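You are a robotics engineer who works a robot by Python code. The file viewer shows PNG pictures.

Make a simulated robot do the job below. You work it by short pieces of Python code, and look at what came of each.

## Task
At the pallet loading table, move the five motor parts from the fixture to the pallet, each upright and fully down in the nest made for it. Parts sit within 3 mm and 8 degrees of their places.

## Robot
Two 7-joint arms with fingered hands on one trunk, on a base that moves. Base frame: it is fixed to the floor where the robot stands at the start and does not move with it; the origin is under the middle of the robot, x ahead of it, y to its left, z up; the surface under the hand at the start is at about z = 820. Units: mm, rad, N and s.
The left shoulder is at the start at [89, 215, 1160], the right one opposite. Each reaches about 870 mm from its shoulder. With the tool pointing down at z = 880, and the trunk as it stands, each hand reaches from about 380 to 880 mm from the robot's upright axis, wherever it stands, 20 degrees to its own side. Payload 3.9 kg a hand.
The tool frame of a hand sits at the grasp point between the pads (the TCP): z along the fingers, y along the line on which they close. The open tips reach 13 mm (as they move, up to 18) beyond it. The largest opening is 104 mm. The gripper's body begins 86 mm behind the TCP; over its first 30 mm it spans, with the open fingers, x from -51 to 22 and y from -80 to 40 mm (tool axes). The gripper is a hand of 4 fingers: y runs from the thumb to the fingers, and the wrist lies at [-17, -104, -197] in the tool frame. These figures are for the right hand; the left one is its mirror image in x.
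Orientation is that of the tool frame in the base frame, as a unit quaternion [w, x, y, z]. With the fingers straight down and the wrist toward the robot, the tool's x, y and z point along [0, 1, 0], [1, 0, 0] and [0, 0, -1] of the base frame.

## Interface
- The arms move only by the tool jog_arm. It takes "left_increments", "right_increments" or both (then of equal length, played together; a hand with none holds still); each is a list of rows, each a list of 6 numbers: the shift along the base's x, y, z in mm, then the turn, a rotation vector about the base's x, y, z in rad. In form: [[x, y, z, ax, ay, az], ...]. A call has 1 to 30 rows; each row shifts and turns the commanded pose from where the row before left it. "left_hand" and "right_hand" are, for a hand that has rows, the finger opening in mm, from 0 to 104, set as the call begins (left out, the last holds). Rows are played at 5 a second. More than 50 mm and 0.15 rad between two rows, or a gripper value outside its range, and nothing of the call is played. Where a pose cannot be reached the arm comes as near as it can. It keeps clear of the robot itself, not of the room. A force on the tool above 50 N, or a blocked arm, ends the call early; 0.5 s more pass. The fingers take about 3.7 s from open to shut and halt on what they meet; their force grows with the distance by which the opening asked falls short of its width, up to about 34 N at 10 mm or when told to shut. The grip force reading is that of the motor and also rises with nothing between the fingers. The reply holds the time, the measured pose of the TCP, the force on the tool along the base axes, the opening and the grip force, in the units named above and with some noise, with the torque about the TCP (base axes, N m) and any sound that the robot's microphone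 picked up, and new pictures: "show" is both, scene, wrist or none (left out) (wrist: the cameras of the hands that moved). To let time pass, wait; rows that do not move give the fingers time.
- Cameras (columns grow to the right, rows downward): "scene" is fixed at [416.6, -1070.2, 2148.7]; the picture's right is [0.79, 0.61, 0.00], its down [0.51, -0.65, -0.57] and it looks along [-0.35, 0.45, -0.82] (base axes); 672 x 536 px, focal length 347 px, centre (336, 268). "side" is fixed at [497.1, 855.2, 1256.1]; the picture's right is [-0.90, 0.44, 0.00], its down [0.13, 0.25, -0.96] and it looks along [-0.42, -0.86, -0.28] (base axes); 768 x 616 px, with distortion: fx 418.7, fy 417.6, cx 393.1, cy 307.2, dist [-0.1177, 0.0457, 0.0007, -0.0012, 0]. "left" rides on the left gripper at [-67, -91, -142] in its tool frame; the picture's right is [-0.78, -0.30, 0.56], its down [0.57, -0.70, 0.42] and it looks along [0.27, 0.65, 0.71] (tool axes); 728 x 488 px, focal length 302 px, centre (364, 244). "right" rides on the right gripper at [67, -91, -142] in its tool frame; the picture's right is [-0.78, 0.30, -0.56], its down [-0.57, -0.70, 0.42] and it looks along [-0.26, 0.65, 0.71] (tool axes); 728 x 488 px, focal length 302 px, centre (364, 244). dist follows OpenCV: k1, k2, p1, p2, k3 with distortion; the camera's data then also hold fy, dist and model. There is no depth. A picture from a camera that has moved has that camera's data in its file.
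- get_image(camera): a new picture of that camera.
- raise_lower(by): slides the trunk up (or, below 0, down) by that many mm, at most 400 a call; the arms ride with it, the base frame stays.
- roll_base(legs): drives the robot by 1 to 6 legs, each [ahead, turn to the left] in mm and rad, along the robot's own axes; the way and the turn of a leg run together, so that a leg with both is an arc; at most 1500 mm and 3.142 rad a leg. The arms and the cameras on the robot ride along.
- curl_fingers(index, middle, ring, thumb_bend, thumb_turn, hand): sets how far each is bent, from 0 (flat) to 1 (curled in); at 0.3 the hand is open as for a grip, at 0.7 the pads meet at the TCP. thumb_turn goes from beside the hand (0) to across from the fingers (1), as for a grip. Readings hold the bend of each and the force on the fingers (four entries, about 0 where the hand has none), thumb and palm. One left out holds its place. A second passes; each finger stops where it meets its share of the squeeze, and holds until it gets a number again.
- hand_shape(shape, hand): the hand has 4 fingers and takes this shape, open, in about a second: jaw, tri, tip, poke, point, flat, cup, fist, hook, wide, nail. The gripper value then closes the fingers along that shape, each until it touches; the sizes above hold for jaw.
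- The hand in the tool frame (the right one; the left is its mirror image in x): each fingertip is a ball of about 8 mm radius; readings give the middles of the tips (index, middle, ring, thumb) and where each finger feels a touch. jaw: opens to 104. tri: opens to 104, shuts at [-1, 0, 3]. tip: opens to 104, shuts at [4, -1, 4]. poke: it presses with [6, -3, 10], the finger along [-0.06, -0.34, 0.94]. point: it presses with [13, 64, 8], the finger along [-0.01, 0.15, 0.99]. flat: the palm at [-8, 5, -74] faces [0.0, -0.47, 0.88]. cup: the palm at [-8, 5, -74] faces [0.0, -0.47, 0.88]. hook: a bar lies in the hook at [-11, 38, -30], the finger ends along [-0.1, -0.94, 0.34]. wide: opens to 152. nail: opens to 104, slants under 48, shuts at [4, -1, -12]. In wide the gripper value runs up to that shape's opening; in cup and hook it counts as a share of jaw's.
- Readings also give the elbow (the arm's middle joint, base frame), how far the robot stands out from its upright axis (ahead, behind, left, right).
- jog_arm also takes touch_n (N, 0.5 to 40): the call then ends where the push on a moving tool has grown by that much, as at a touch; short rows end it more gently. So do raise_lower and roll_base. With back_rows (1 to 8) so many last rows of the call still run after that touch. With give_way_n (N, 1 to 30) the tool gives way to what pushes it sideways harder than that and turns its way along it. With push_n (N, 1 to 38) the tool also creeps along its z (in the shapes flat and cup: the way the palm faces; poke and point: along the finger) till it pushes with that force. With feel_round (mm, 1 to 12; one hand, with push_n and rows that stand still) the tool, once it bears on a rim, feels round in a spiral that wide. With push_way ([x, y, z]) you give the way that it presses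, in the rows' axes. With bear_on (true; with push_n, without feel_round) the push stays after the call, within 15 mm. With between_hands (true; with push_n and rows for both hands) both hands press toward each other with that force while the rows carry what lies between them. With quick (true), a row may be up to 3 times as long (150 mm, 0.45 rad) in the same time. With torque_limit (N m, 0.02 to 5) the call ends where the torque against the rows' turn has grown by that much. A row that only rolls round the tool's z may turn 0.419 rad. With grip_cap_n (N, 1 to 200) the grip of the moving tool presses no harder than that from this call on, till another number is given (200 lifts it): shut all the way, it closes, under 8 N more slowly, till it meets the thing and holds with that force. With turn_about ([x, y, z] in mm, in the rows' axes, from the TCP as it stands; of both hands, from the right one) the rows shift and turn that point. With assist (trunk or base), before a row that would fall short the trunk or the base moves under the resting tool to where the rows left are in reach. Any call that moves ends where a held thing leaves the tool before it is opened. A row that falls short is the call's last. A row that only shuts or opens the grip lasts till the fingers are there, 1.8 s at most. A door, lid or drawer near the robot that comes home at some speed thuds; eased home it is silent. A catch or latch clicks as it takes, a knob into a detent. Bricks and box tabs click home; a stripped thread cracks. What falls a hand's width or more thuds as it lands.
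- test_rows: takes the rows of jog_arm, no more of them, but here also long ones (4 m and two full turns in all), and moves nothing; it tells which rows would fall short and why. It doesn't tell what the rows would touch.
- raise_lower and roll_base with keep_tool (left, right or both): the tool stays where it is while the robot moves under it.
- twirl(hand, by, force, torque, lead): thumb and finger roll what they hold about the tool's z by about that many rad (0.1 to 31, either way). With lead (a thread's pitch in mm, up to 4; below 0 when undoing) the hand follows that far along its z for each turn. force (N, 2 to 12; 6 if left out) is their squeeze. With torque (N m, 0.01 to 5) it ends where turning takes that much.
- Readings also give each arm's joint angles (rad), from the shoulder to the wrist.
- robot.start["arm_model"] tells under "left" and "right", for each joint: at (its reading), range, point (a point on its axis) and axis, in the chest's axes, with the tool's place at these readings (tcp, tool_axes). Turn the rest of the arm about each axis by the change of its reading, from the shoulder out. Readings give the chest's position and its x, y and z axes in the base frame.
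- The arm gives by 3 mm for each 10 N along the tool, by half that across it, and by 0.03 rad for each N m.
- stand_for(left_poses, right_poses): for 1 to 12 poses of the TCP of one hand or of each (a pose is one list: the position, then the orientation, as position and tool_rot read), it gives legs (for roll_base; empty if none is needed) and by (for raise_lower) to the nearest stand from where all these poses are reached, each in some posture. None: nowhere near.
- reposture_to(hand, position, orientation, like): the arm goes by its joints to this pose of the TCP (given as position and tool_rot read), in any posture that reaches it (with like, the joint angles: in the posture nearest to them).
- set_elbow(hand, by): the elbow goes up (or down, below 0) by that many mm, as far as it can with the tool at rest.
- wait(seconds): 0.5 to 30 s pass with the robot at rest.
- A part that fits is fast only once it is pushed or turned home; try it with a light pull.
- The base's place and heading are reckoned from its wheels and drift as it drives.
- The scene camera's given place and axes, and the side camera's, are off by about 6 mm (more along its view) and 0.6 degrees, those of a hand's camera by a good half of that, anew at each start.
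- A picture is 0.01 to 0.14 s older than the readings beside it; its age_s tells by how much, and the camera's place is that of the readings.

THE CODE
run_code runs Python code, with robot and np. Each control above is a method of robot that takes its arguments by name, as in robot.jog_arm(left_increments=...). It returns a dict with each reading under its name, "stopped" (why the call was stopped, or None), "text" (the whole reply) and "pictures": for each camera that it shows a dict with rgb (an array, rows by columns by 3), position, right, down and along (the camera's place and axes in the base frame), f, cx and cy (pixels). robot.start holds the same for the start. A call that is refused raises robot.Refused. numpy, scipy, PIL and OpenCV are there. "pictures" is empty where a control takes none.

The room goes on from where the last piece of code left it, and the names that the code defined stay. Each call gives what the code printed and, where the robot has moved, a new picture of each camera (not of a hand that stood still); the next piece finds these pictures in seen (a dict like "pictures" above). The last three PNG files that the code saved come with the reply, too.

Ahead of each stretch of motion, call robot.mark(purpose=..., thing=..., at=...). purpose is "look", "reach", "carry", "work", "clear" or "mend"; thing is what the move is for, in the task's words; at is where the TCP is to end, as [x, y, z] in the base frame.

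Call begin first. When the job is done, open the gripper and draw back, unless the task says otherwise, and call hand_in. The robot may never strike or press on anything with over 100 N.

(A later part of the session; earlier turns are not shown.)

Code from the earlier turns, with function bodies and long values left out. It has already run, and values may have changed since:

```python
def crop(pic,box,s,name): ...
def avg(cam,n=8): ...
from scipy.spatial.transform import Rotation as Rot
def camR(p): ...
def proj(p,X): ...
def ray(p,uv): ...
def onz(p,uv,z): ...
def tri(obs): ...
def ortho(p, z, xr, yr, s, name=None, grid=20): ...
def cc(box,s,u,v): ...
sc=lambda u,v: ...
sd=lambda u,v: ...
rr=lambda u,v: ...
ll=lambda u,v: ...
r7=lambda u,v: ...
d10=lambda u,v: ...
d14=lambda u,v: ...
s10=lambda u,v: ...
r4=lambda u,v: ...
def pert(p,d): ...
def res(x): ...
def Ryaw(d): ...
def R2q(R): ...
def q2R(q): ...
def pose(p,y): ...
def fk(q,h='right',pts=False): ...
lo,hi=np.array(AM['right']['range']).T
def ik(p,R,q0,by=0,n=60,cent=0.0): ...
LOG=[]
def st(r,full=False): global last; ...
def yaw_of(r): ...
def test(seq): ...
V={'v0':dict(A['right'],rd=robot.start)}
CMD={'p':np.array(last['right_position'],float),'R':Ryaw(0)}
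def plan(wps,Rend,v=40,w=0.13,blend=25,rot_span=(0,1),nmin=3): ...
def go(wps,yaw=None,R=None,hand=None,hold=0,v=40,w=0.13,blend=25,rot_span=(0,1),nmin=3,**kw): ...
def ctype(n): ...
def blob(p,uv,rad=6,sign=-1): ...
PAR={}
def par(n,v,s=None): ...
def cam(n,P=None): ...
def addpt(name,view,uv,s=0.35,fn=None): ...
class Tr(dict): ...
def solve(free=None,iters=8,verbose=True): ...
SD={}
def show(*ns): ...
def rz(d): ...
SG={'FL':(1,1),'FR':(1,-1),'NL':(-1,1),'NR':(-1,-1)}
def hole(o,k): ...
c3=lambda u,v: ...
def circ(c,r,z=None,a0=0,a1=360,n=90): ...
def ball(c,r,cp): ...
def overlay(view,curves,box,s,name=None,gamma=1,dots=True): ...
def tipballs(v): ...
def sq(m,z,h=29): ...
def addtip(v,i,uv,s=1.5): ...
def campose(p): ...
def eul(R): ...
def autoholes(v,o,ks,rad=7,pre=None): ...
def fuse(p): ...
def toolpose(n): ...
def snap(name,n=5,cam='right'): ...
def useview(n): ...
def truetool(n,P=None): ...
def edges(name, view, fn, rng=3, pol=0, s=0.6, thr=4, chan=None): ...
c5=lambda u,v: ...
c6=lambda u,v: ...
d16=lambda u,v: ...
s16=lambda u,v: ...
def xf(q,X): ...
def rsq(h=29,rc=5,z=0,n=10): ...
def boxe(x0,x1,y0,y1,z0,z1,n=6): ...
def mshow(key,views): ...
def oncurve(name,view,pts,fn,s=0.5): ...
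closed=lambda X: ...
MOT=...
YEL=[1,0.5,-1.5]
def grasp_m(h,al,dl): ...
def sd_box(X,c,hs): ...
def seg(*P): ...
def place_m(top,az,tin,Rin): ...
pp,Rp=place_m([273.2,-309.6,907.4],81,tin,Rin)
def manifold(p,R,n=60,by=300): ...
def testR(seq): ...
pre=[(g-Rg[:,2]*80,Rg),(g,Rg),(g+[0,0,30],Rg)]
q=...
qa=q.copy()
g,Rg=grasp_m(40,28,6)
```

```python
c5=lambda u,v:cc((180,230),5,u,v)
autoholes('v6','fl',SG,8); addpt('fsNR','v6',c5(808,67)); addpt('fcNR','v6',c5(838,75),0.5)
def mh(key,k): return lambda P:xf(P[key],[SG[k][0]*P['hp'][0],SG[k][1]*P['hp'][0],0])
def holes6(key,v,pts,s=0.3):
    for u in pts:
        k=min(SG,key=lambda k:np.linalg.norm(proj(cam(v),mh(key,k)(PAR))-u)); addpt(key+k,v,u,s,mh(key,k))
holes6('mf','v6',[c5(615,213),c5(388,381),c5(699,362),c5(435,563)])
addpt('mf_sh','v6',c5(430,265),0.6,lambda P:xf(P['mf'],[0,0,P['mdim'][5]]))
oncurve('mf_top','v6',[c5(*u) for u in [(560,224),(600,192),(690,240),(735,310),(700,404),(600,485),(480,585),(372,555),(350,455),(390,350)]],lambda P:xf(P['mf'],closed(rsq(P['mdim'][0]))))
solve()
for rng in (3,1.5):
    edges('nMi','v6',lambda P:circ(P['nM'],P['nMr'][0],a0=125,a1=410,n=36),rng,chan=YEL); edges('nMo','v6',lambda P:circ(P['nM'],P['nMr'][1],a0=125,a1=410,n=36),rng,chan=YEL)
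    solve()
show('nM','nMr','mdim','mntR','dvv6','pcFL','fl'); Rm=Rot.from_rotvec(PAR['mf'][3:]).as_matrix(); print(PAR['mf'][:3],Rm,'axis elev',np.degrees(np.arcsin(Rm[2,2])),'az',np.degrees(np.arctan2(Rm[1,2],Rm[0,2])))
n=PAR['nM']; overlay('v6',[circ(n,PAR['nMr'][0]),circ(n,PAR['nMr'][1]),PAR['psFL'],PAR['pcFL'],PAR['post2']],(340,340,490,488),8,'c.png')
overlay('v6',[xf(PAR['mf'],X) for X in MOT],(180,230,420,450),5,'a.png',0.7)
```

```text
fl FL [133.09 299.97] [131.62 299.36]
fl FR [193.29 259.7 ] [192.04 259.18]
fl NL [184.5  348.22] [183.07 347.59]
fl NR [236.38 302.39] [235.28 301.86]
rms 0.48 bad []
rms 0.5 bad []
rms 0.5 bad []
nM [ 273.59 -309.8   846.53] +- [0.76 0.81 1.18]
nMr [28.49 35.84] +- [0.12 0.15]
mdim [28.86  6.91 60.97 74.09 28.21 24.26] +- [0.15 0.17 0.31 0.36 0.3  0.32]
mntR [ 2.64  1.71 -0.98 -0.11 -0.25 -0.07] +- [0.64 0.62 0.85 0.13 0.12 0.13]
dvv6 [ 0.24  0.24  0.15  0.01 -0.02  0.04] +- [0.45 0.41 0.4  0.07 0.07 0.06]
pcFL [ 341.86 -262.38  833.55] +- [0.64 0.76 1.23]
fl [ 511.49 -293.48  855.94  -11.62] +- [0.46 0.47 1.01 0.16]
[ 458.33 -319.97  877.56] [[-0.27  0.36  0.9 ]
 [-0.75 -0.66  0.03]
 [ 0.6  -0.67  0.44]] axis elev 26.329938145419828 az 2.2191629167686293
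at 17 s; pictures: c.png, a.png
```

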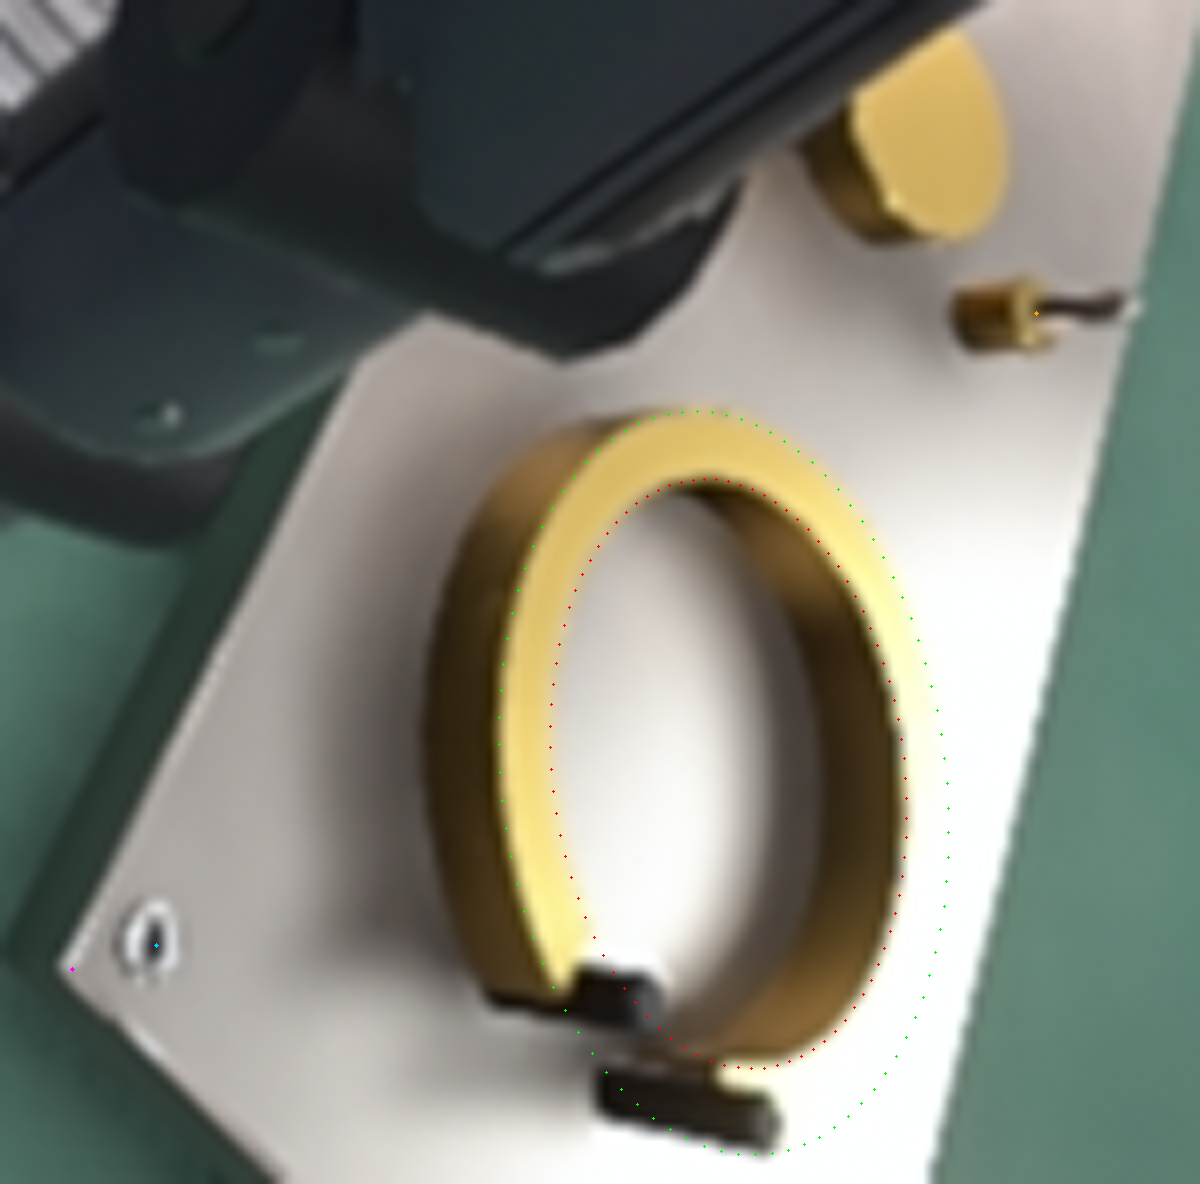

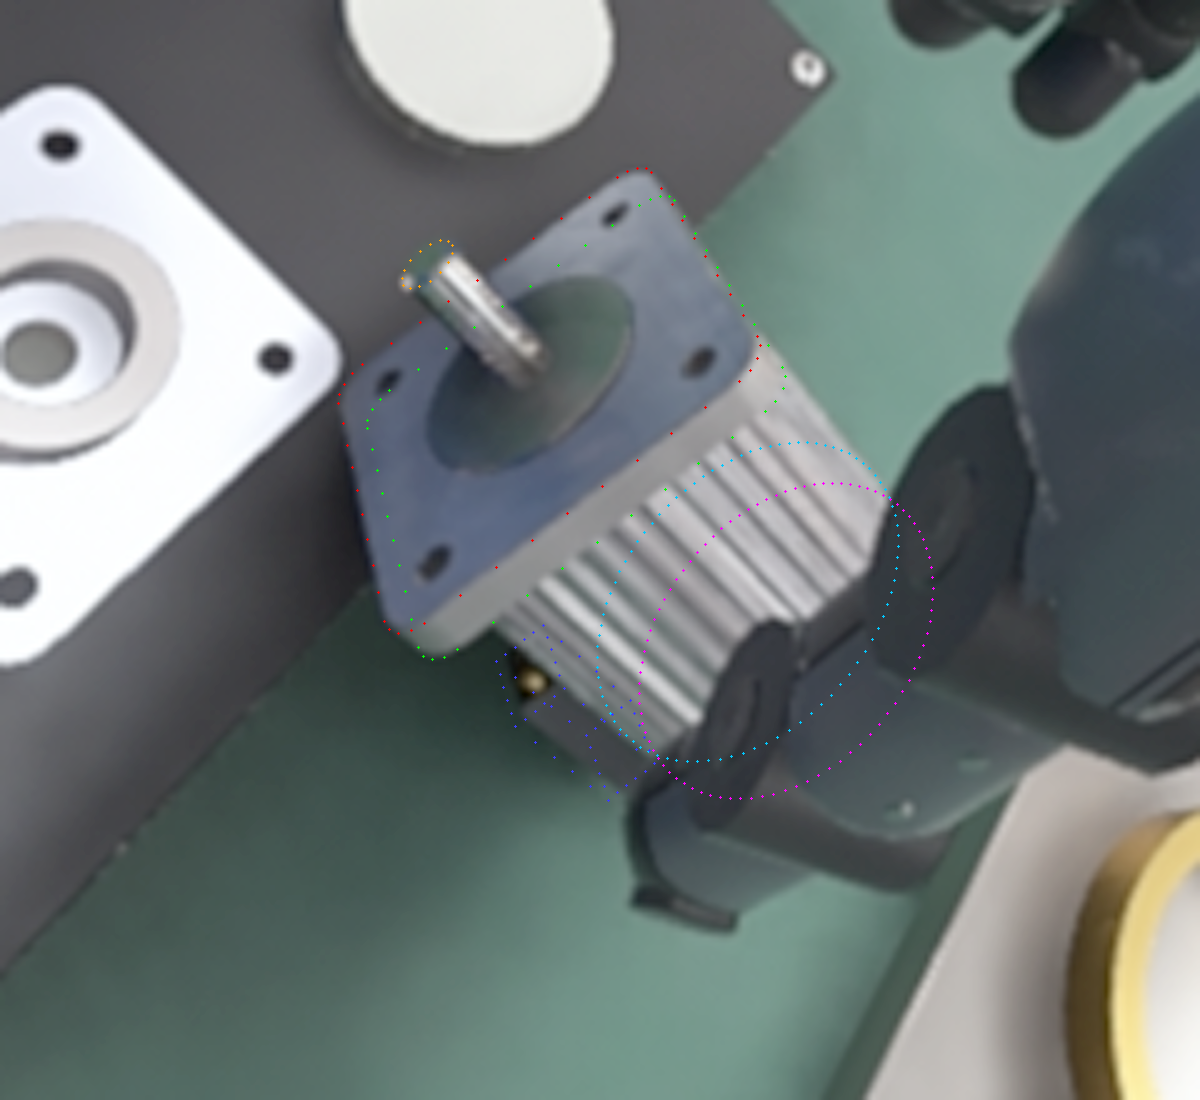

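```python
c8=lambda u,v:cc((340,340),8,u,v)
par('pinM',[32.5,81,19,856])
def pinf(nk,pk_,sg): return lambda P:np.r_[P[nk][:2]+P[pk_][0]*np.array([np.cos(np.radians(P[pk_][1]+sg*P[pk_][2])),np.sin(np.radians(P[pk_][1]+sg*P[pk_][2]))]),P[pk_][3]]
addpt('pinM1','v6',c8(648,1001),0.4,pinf('nM','pinM',-1)); addpt('pinM2','v6',c8(768,1124),0.4,pinf('nM','pinM',1)); addpt('pinM1','v5',cc((260,380),7,240,609),0.4,pinf('nM','pinM',-1))
addpt('psFL','v6',c8(154,943)); addpt('pcFL','v6',c8(58,966),0.6); addpt('post2','v6',c8(1036,313),0.5)
solve(); show('pinM','nM')
g,Rg=grasp_m(40,28,6); print(g)
CMD['p']=truetool('v6')[0]
r=go([g-Rg[:,2]*28],R=Rg,v=25,hand=86,nmin=2)
r=go([g],R=Rg,v=8,touch_n=4)
p=snap('v7'); useview('v7')
overlay('v7',[xf(PAR['mf'],X) for X in MOT],(220,170,460,440),4,'a.png',0.7)
```

```text
rms 0.51 bad []
pinM [ 33.17  78.12  17.   856.06] +- [0.33 1.04 0.64 1.3 ]
nM [ 273.31 -309.86  846.24] +- [0.74 0.79 1.1 ]
[ 431.12 -321.55  860.49]
rows 2 target [ 431.93 -321.51  888.47]
t 18.2 stop None 
 pos [432.8, -320.9, 889.2] yaw,ry,rx [-87.71   1.6   -0.03] F [-1.0, 1.2, 0.6] T [0.06, -0.02, -0.01] 
 w 85.4 gf 0.0 ff [0.0, 0.0, 0.1, 0.0, 1.7, 0.0] tips [[10.8, 42.7, 6.7], [-10.5, 41.8, 4.5], [-29.6, -7.3, -55.8], [0.0, -30.3, 6.3]] 
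 q [-0.052, 0.201, -0.36, 1.487, -0.435, -1.599, 1.901] elbow [79.6, -269.1, 1147.7] chest [-1.0, 0.8, 1434.8]
 extra {'right_touch': [None, None, None, [2.1, -24.1, 8.8]], "right joints allow a turn about the tool's z of": [1.745, -2.269]}
rows 5 target [ 431.12 -321.55  860.49]
t 19.9 stop None 
 pos [431.4, -320.5, 861.1] yaw,ry,rx [-87.82   1.6   -0.03] F [-0.6, 0.9, 0.1] T [0.0, -0.01, 0.01] 
 w 86.3 gf 0.1 ff [0.0, 0.1, 0.0, 0.0, 0.0, 0.0] tips [[10.8, 50.1, 4.5], [-11.0, 50.6, 3.8], [-30.0, -6.6, -53.6], [0.2, -52.0, 3.2]] 
 q [-0.04, 0.192, -0.368, 1.389, -0.438, -1.529, 1.946] elbow [86.5, -269.2, 1146.0] chest [-1.1, 0.7, 1434.8]
 extra {"right joints allow a turn about the tool's z of": [1.571, -6.283]}
at 20 s; pictures: scene, right, side, a.png
```

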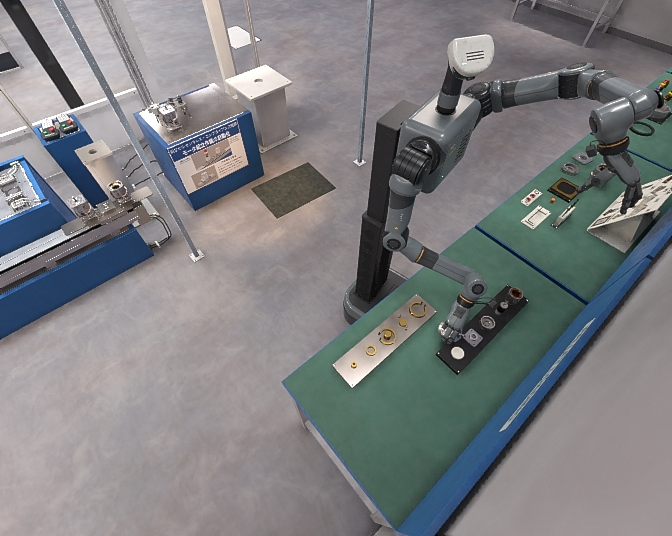

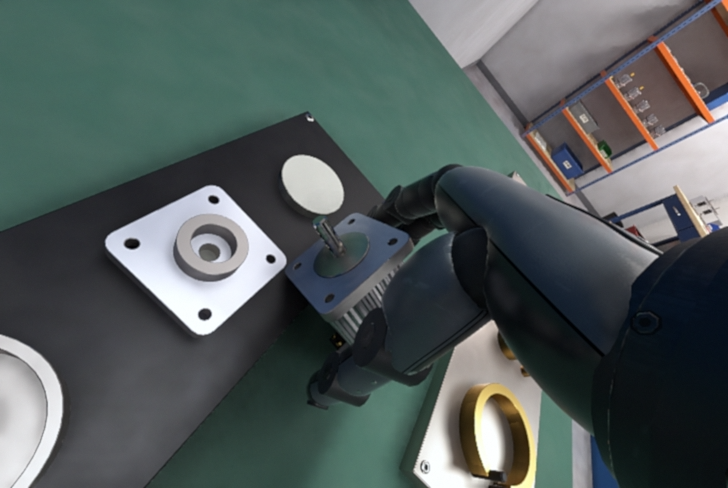

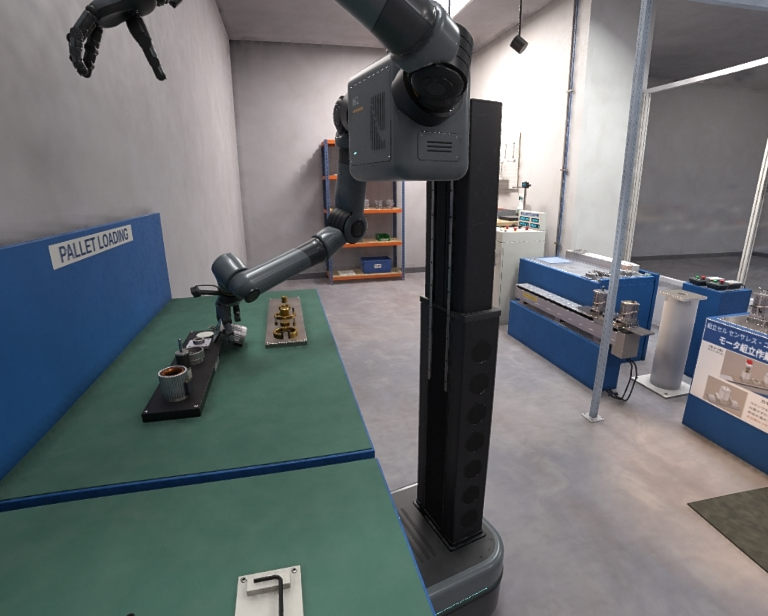

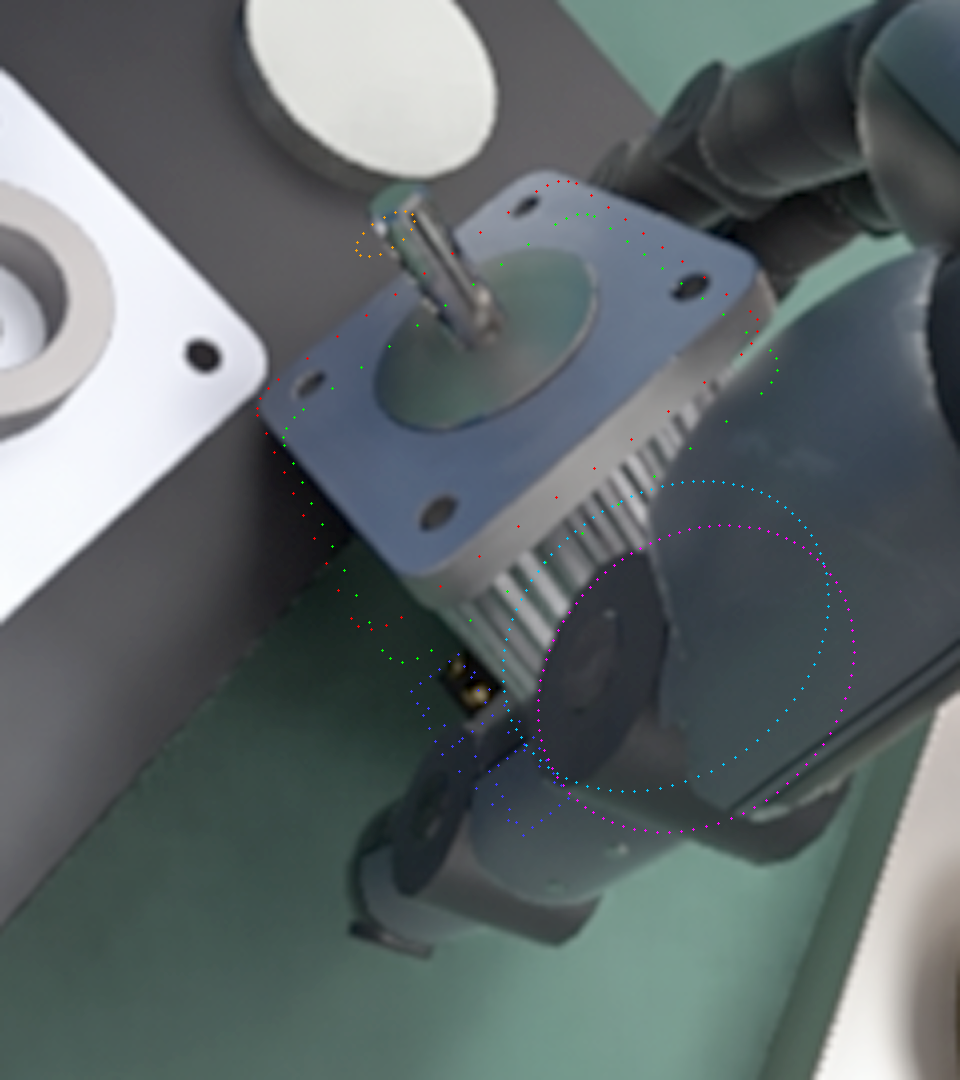

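```python
for l in LOG[-8:]: print(l['clock'],l['right_grip_width'],l['right_bend'],l['right_finger forces'])
c4=lambda u,v:cc((220,170),4,u,v)
autoholes('v7','fl',SG,10)
PAR['mf0']=PAR['mf'].copy(); PAR['m7']=PAR['mf'].copy(); del PAR['mf0']
holes6('m7','v7',[c4(526,205),c4(309,385),c4(690,286),c4(438,513)])
addpt('m7sh','v7',c4(398,207),0.6,lambda P:xf(P['m7'],[0,0,P['mdim'][5]]))
solve(iters=12)
for rng in (3,1.5):
    edges('nMi','v7',lambda P:circ(P['nM'],P['nMr'][0],a0=135,a1=405,n=36),rng,chan=YEL); edges('nMo','v7',lambda P:circ(P['nM'],P['nMr'][1],a0=135,a1=405,n=36),rng,chan=YEL)
    solve()
def minfo(key):
    Rm=Rot.from_rotvec(PAR[key][3:]).as_matrix(); a=Rm[:,2]; l=np.cross([0,0,1],a); l/=np.linalg.norm(l); u=np.cross(a,l)
    print(key,PAR[key][:3],'elev',np.degrees(np.arcsin(a[2])).round(2),'az',np.degrees(np.arctan2(a[1],a[0])).round(2),'term',np.degrees(np.arctan2(-Rm[:,0]@l,Rm[:,0]@u)).round(1),SD[key][:3],np.degrees(SD[key][3:]))
minfo('mf'); minfo('m7'); show('nM','dvv7','mntR')
MOT[5]=boxe(-35,-28,-7,7,-71,-46)
for X in MOT: Y=xf(PAR['m7'],X); print(Y[Y[:,2].argmin()])
V['D7'],_=avg('side',4)
mshow('m7',[('v7',(220,170,460,440),4),('D7',(195,295,265,360),14)])
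```

```text
7.6 80.3 [0.4, 0.39, 0.95, 0.39, 0.99] [0.0, 0.1, 0.0, 0.1, 0.1, 0.0]
8.6 70.6 [0.43, 0.43, 0.95, 0.43, 0.99] [0.0, 0.0, 0.1, 0.1, 0.0, 0.1]
10.6 50.4 [0.5, 0.5, 1.0, 0.51, 1.0] [9.1, 7.9, 0.0, 0.0, 16.1, 0.1]
12.5 44.6 [0.5, 0.5, 1.0, 0.59, 1.0] [15.0, 13.6, 0.0, 0.0, 28.6, 0.0]
14.9 34.0 [0.56, 0.56, 0.95, 0.58, 1.0] [0.0, 0.1, 0.1, 0.0, 0.0, 0.0]
17.3 91.8 [0.34, 0.34, 0.95, 0.36, 0.98] [0.0, 0.1, 0.1, 0.0, 0.0, 0.1]
18.2 85.4 [0.42, 0.43, 0.97, 0.37, 1.0] [0.0, 0.0, 0.1, 0.0, 1.7, 0.0]
19.9 86.3 [0.37, 0.37, 0.95, 0.37, 0.98] [0.0, 0.1, 0.0, 0.0, 0.0, 0.0]
fl FL [132.45 243.82] [132.07 243.77]
fl FR [213.86 199.88] [213.7  199.75]
fl NL [205.09 314.19] [204.91 314.41]
fl NR [270.88 258.95] [270.9  259.12]
rms 0.51 bad []
rms 0.55 bad []
rms 0.54 bad []
mf [ 458.31 -319.97  877.66] elev 26.32 az 2.21 term 48.0 [0.4  0.45 0.91] [0.28 0.29 0.25]
m7 [ 459.33 -325.26  876.66] elev 25.97 az 1.53 term 56.1 [0.42 0.56 1.  ] [0.4  0.41 0.25]
nM [ 273.69 -309.75  846.92] +- [0.68 0.74 0.98]
dvv7 [-0.14  0.04  0.33 -0.01 -0.    0.01] +- [0.39 0.36 0.35 0.07 0.07 0.06]
mntR [ 2.74  1.56 -0.88 -0.14 -0.28 -0.08] +- [0.59 0.57 0.77 0.12 0.1  0.12]
[ 475.95 -317.29  842.11]
[ 469.81 -317.46  839.12]
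[ 416.97 -325.67  824.71]
[ 405.19 -325.99  818.98]
[ 483.   -324.9   883.75]
[ 405.95 -301.54  822.79]
at 20 s; pictures: a.png, b.png
```

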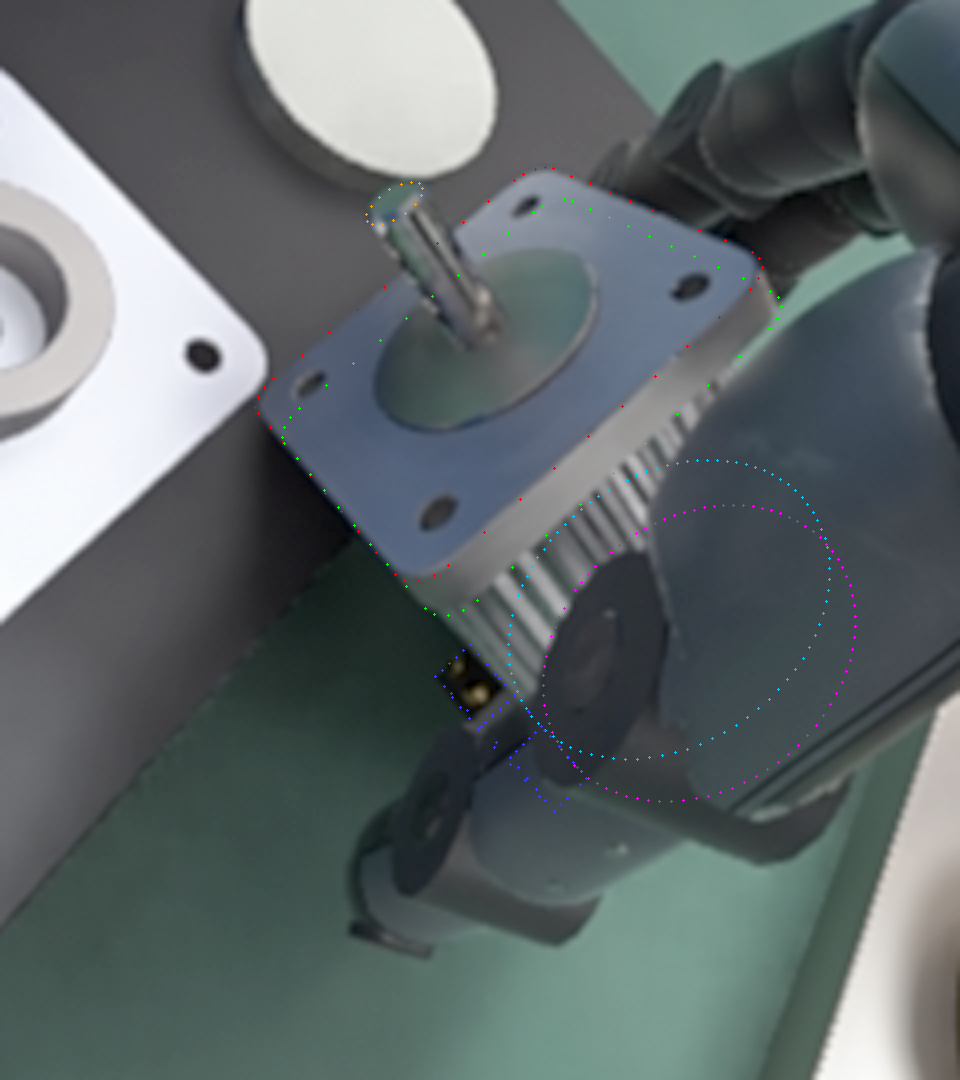

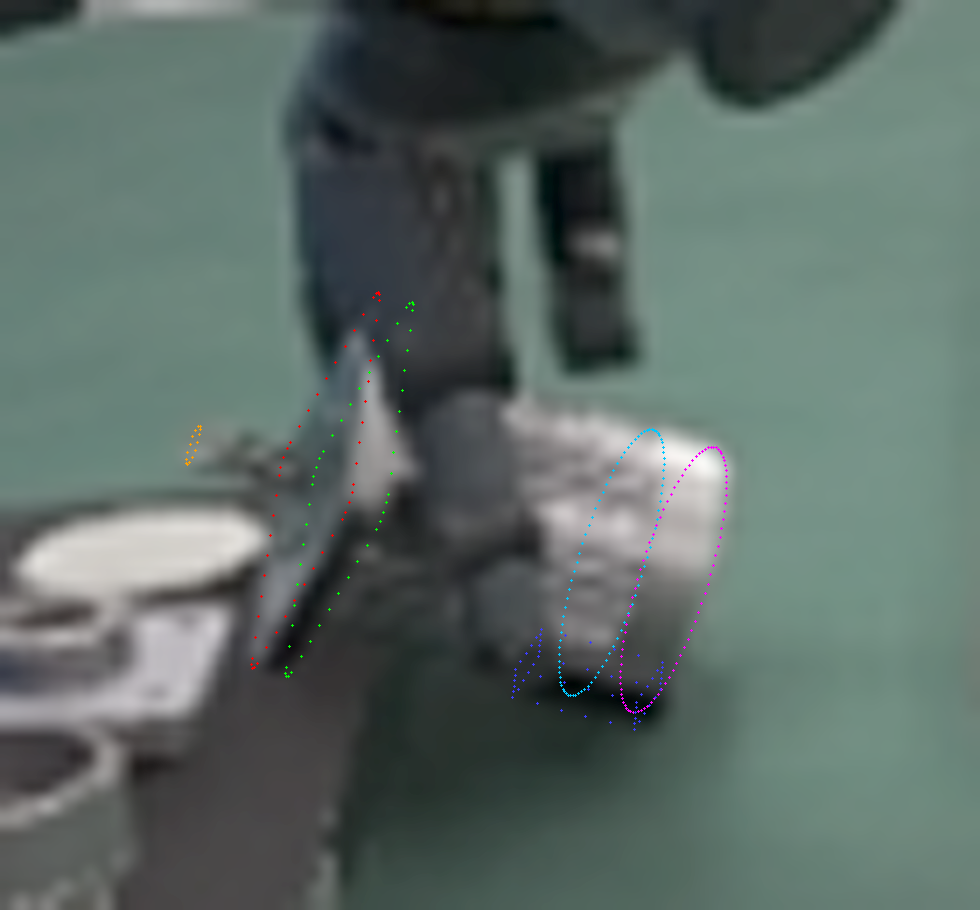

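```python
r=go([CMD['p']+[0,-2.5,-0.5]],hand=40,nmin=1,hold=11,grip_cap_n=16); print(r['right_bend'])
p=snap('v8'); useview('v8')
overlay('v8',[xf(PAR['m7'],X) for X in MOT],(220,170,460,440),4,'a.png',0.7)
```

```text
rows 12 target [ 431.12 -324.05  859.99]
t 22.4 stop None 
 pos [431.7, -325.2, 859.2] yaw,ry,rx [-87.71   1.6   -0.03] F [1.0, -1.5, 0.3] T [-0.03, -0.02, -0.02] 
 w 46.0 gf 16.1 ff [8.4, 8.5, 0.1, 0.0, 15.0, 0.1] tips [[8.0, 30.0, 4.1], [-11.0, 31.9, 4.6], [-30.3, -5.3, -64.0], [-0.6, -33.7, 3.1]] 
 q [-0.04, 0.195, -0.363, 1.388, -0.436, -1.522, 1.943] elbow [82.3, -268.1, 1146.4] chest [0.1, -0.3, 1435.0]
 extra {'right_mean force': [0.47, -1.32, -0.03], 'right_touch': [[9.1, 24.5, 2.7], [-10.9, 25.8, 4.7], None, [-0.8, -30.3, 1.5]], "right joints allow a turn about the tool's z of": [1.571, -6.283]}
[0.53, 0.52, 1.0, 0.51, 1.0]
at 22 s; pictures: scene, right, side, a.png
```

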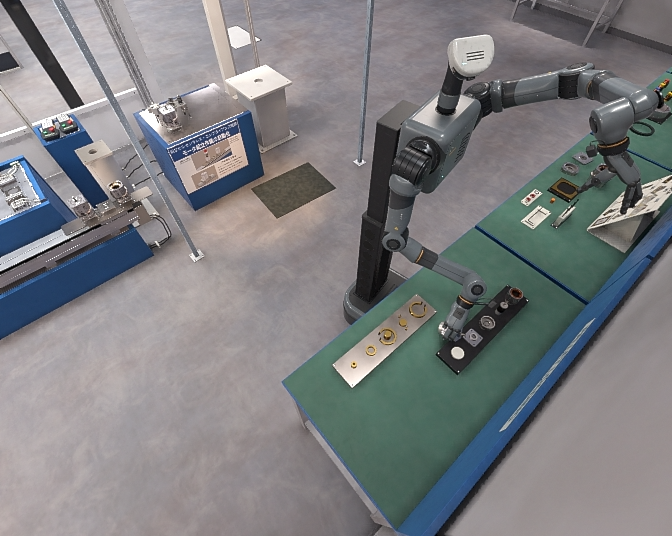

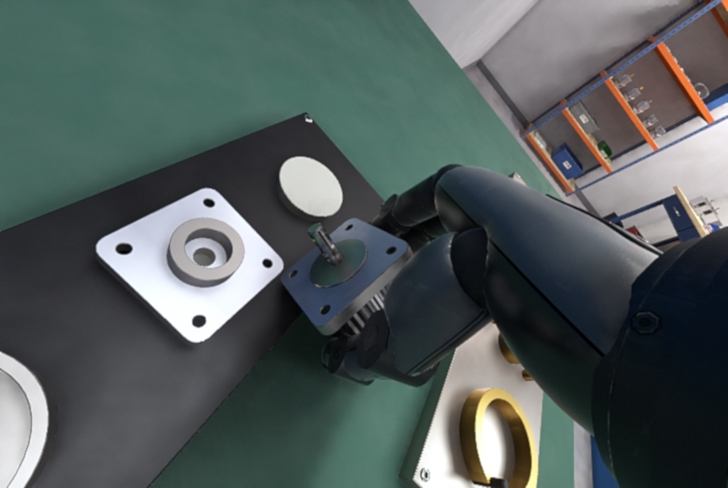

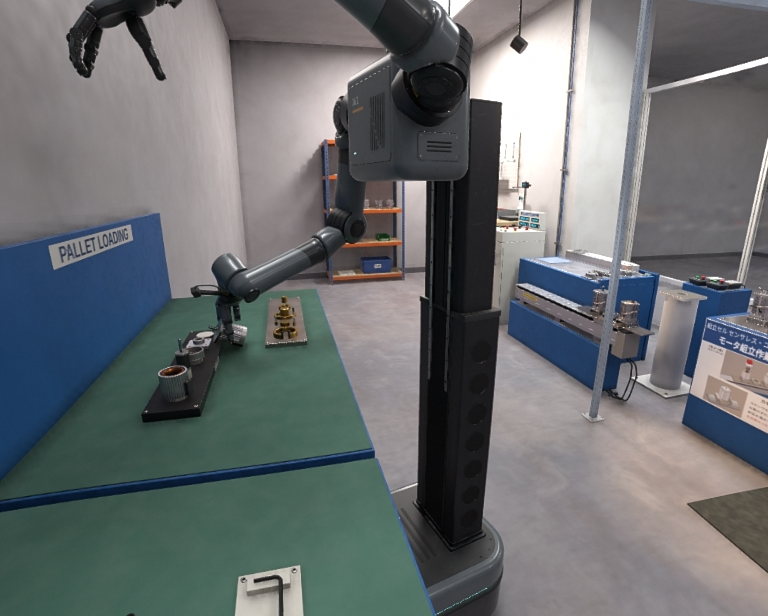

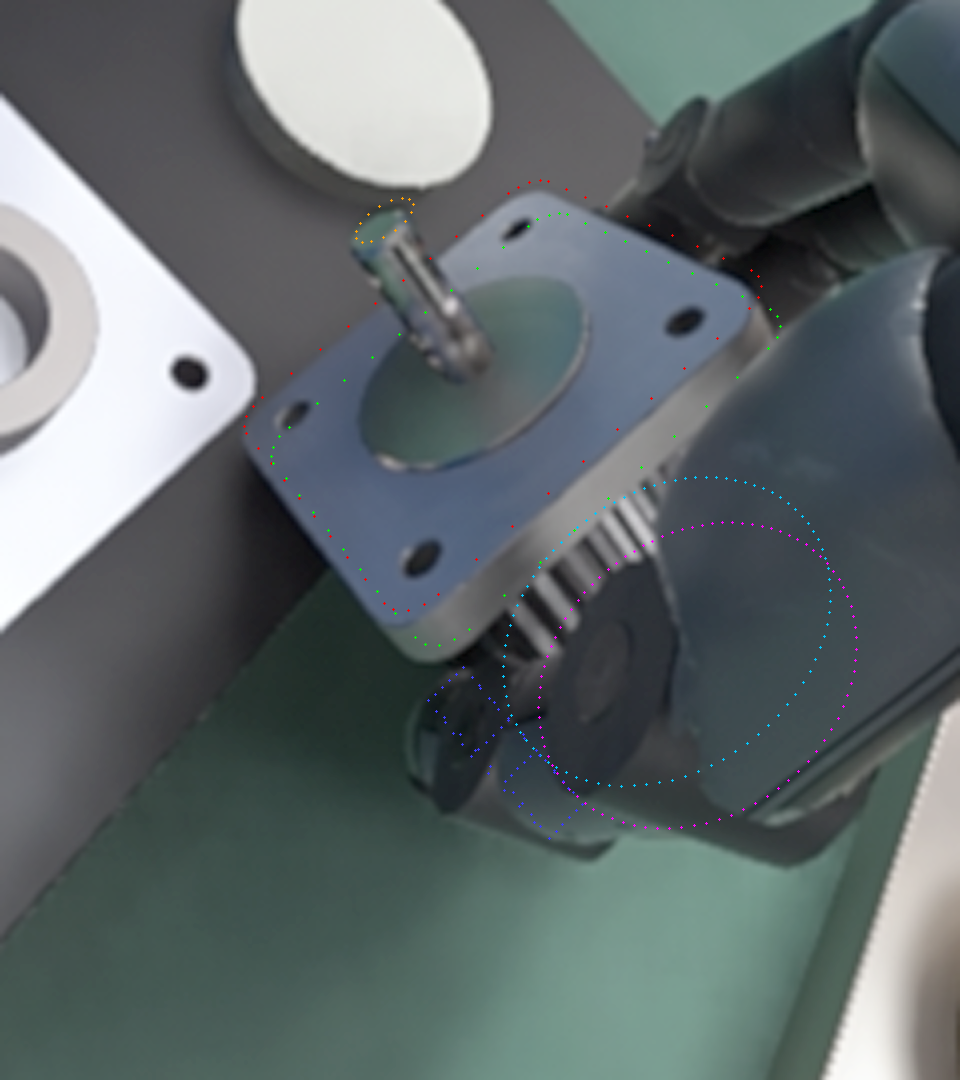

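```python
HP=[c4(516,229),c4(293,415),c4(684,321),c4(421,559)]
HP=[blob(V['v8'],u,8) for u in HP]; print(np.array(HP).tolist())
r=go([CMD['p']+[-4,0,20]],v=8,hold=2); print(r['right_bend'])
p=snap('v9'); H9=[blob(p,u,8) for u in HP]; print(np.array(H9)-HP)
r=robot.wait(seconds=1.5); st(r)
p=snap('v10'); H10=[blob(p,u,8) for u in H9]; print(np.array(H10)-H9)
crop(p,(220,170,460,440),4,'a.png')
```

```text
[[345.9923552245901, 222.18396313607434], [293.97229033840114, 273.06105934281504], [391.3398499938523, 250.53750153694827], [325.90525454004165, 309.814230425722]]
rows 6 target [ 427.12 -324.05  879.99]
t 23.7 stop None 
 pos [429.4, -326.0, 879.7] yaw,ry,rx [-87.82   1.6   -0.03] F [-0.4, 0.2, -7.2] T [-0.01, -0.05, 0.02] 
 w 45.7 gf 15.5 ff [7.8, 7.9, 0.0, 0.0, 15.7, 0.0] tips [[9.5, 29.3, 2.8], [-10.6, 30.5, 3.9], [-30.3, -5.3, -64.0], [-1.4, -35.0, 2.5]] 
 q [-0.063, 0.213, -0.368, 1.477, -0.426, -1.578, 1.918] elbow [79.7, -272.9, 1148.7] chest [0.5, -0.4, 1435.1]
 extra {'right_mean force': [0.09, -0.39, -6.54], 'right_touch': [[8.3, 25.5, 2.8], [-10.8, 26.3, 4.7], None, [-0.7, -28.6, 1.6]], "right joints allow a turn about the tool's z of": [1.745, -2.269]}
[0.53, 0.52, 1.0, 0.51, 1.0]
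[[5.   5.72]
 [0.61 0.19]
 [3.01 2.43]
 [2.21 1.25]]
t 25.2 stop None 
 pos [429.5, -326.1, 879.6] yaw,ry,rx [-87.82   1.6   -0.03] F [0.0, -0.5, -7.3] T [-0.03, -0.01, -0.01] 
 w 45.7 gf 15.6 ff [7.8, 7.8, 0.0, 0.0, 15.7, 0.0] tips [[9.5, 29.3, 2.8], [-10.6, 30.5, 3.9], [-30.3, -5.3, -64.0], [-1.4, -35.0, 2.5]] 
 q [-0.063, 0.213, -0.368, 1.475, -0.426, -1.578, 1.918] elbow [79.7, -272.9, 1148.7] chest [0.8, -0.7, 1434.4]
 extra {'right_mean force': [-0.02, -0.06, -7.06], 'right_touch': [[8.4, 25.2, 2.6], [-11.4, 25.2, 4.8], None, [-0.5, -28.6, 2.2]]}
[[ 0.   -0.04]
 [ 0.01  0.03]
 [ 0.13  0.21]
 [ 0.03  0.05]]
at 25 s; pictures: scene, right, side, a.png
```

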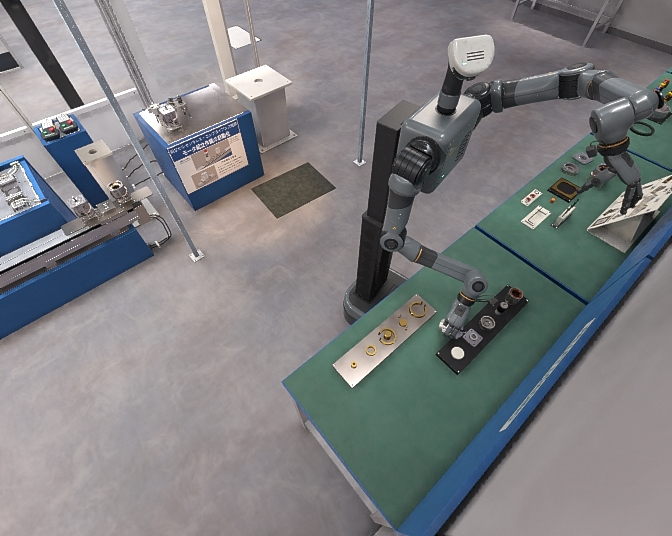

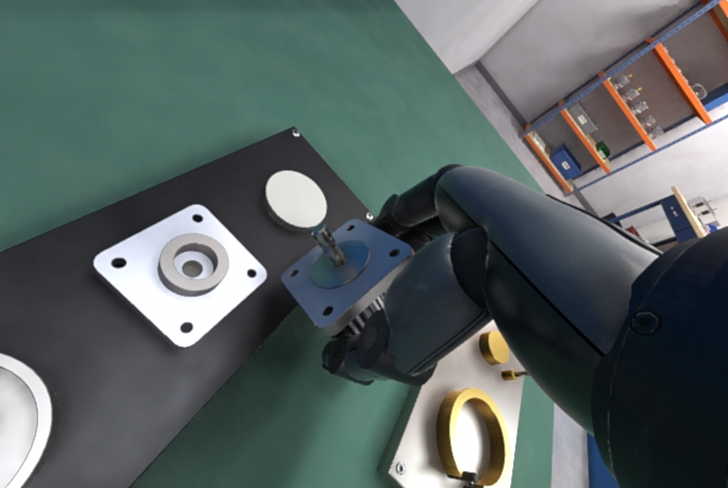

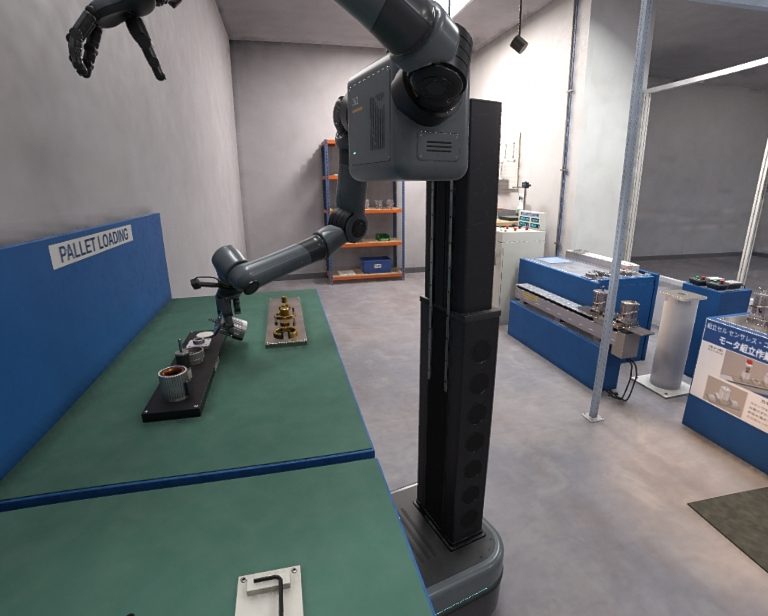

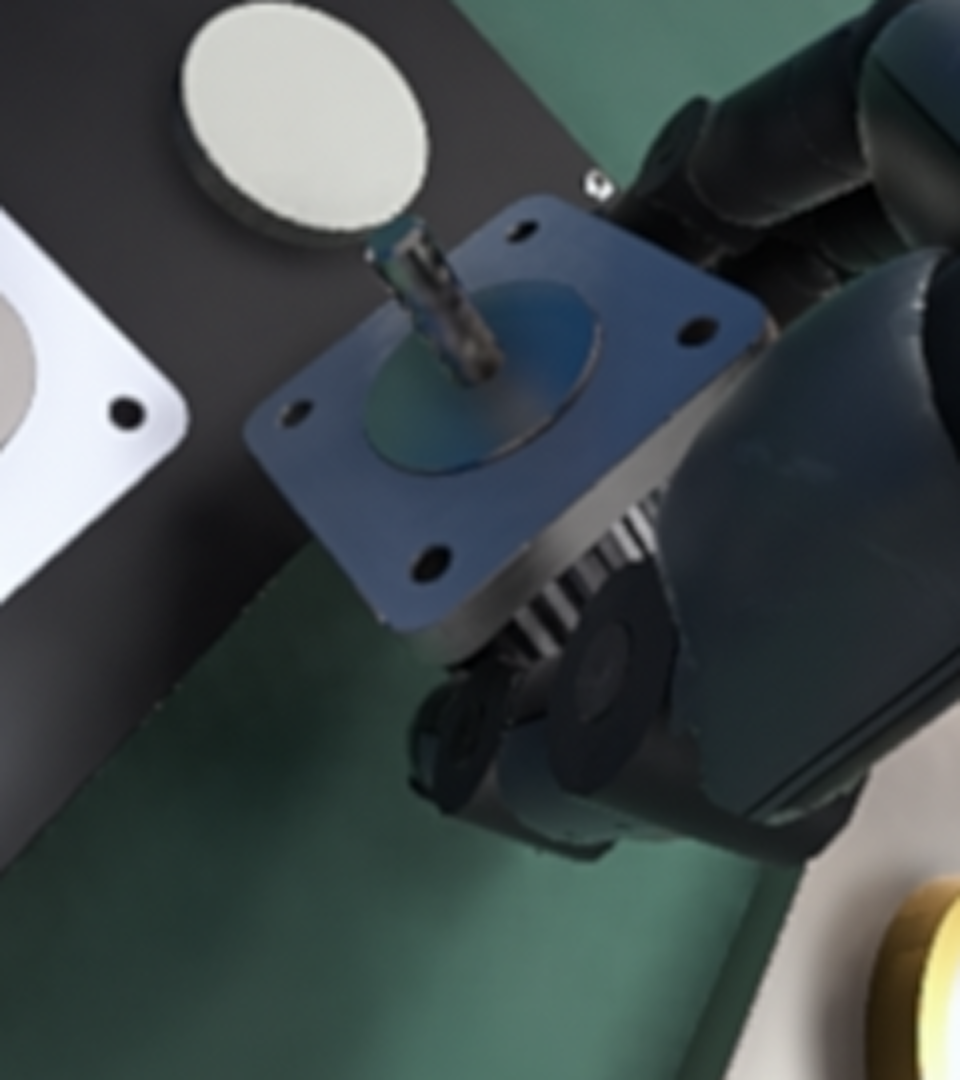

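```python
def T6(t,R): return np.r_[t,Rot.from_matrix(R).as_rotvec()]
def R6(q): return Rot.from_rotvec(q[3:6]).as_matrix()
def inhand(key,v): t,R=truetool(v); return R.T@(PAR[key][:3]-t),R.T@R6(PAR[key])
def carry_over(newkey,newv,key,v):
    useview(newv); ti,Ri=inhand(key,v); t,R=truetool(newv); PAR[newkey]=T6(t+R@ti,R@Ri)
autoholes('v10','fl',SG,10); carry_over('m10','v10','m7','v8')
holes6('m10','v10',[c4(521,231),c4(294,411),c4(698,331),c4(431,564)])
addpt('m10sh','v10',c4(393,238),0.6,lambda P:xf(P['m10'],[0,0,P['mdim'][5]])); addpt('fsNR','v10',c4(598,184))
solve(['m10','dvv10'])
for rng in (3,1.5):
    edges('nMi','v10',lambda P:circ(P['nM'],P['nMr'][0],a0=135,a1=405,n=36),rng,chan=YEL); edges('nMo','v10',lambda P:circ(P['nM'],P['nMr'][1],a0=135,a1=405,n=36),rng,chan=YEL)
    solve()
minfo('m10'); show('nM','pinM','dvv10')
tin,Rin=inhand('m10','v10'); print(tin,Rin)
top=np.r_[PAR['nM'][:2],833.5+74]
pp,Rp=place_m(top,79,tin,Rin); print(pp,Rp)
t0,Rc0=truetool('v10'); qa=np.array(last['right_joint angles'])
from scipy.spatial.transform import Slerp
def mkpath(seed,n=28,lagp=1.0):
    qb,e,er=ik(pp+[0,0,33],Rp,seed,300)
    tt=np.linspace(0,1,n+1); ss=tt*tt*(3-2*tt)*0.6+0.4*tt
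    Ra=fk(qa)[1]; out=[]
    for s in ss[1:]:
        R_=fk(qa+(qb-qa)*s)[1]; u_,_,vt=np.linalg.svd(R_); R_=u_@vt
        sp=s**lagp; p_=t0+(pp+[0,0,33]-t0)*sp; p_[2]=t0[2]+(pp[2]+33-t0[2])*min(1,s/0.8)
        out.append((p_,R_))
    out[-1]=(pp+[0,0,33],Rp); return out
for seed in ([-0.8,0.3,0,1.45,0.0,0.4,1.5],[-0.8,0.6,-0.2,1.45,0.6,0.5,1.2]):
    for lg in (1,1.6):
        path=mkpath(seed,lagp=lg); print(seed,lg); testR(path+[(pp,Rp)])
        print([ (int(p_[0]),int(min((X@(R_@Rin).T+p_+R_@tin)[:,2].min() for X in MOT)),int(np.degrees(np.arccos(min(1,(R_@Rin)[2,2]))))) for p_,R_ in path[1::2]])
```

```text
fl FL [117.44 265.64] [118.87 262.95]
fl FR [196.71 220.42] [197.61 218.41]
fl NL [185.7  330.38] [186.66 327.63]
fl NR [251.04 275.49] [251.82 273.45]
rms 0.34 bad []
rms 0.59 bad [(('nMo', 'v10'), 5.0)]
rms 0.55 bad []
m10 [ 455.65 -322.28  898.06] elev 28.92 az 1.71 term 55.8 [0.4  0.51 0.94] [0.39 0.41 0.24]
nM [ 273.68 -309.99  847.03] +- [0.65 0.71 0.93]
pinM [ 33.1   78.17  16.99 856.8 ] +- [0.33 1.03 0.64 1.17]
dvv10 [-0.15  0.76 -0.26 -0.02 -0.02 -0.03] +- [0.36 0.32 0.3  0.06 0.07 0.05]
[ 26.44  -1.14 -19.24] [[-0.29  0.42  0.86]
 [ 0.82  0.57  0.01]
 [-0.48  0.71 -0.51]]
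[ 277.12 -309.99  874.96] [[ 0.46  0.4   0.79]
 [ 0.21 -0.92  0.34]
 [ 0.86  0.01 -0.51]]
[-0.8, 0.3, 0, 1.45, 0.0, 0.4, 1.5] 1
every row is in reach
[(423, 838, 60), (415, 839, 58), (405, 841, 55), (393, 842, 52), (380, 844, 47), (366, 846, 42), (352, 849, 36), (338, 852, 30), (325, 855, 24), (312, 859, 18), (300, 862, 12), (290, 863, 7), (282, 865, 3), (277, 866, 0)]
[-0.8, 0.3, 0, 1.45, 0.0, 0.4, 1.5] 1.6
every row is in reach
[(427, 838, 60), (425, 839, 58), (420, 841, 55), (413, 842, 52), (404, 844, 47), (392, 846, 42), (378, 849, 36), (363, 852, 30), (346, 855, 24), (329, 859, 18), (313, 862, 12), (298, 863, 7), (286, 865, 3), (277, 866, 0)]
[-0.8, 0.6, -0.2, 1.45, 0.6, 0.5, 1.2] 1
every row is in reach
[(423, 839, 60), (415, 840, 60), (405, 842, 58), (393, 844, 55), (380, 845, 51), (366, 847, 45), (352, 849, 38), (338, 852, 32), (325, 855, 25), (312, 859, 18), (300, 861, 12), (290, 863, 7), (282, 865, 3), (277, 866, 0)]
[-0.8, 0.6, -0.2, 1.45, 0.6, 0.5, 1.2] 1.6
every row is in reach
[(427, 839, 60), (425, 840, 60), (420, 842, 58), (413, 844, 55), (404, 845, 51), (392, 847, 45), (378, 849, 38), (363, 852, 32), (346, 855, 25), (329, 859, 18), (313, 861, 12), (298, 863, 7), (286, 865, 3), (277, 866, 0)]
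at 25 s; pictures: scene, side
```

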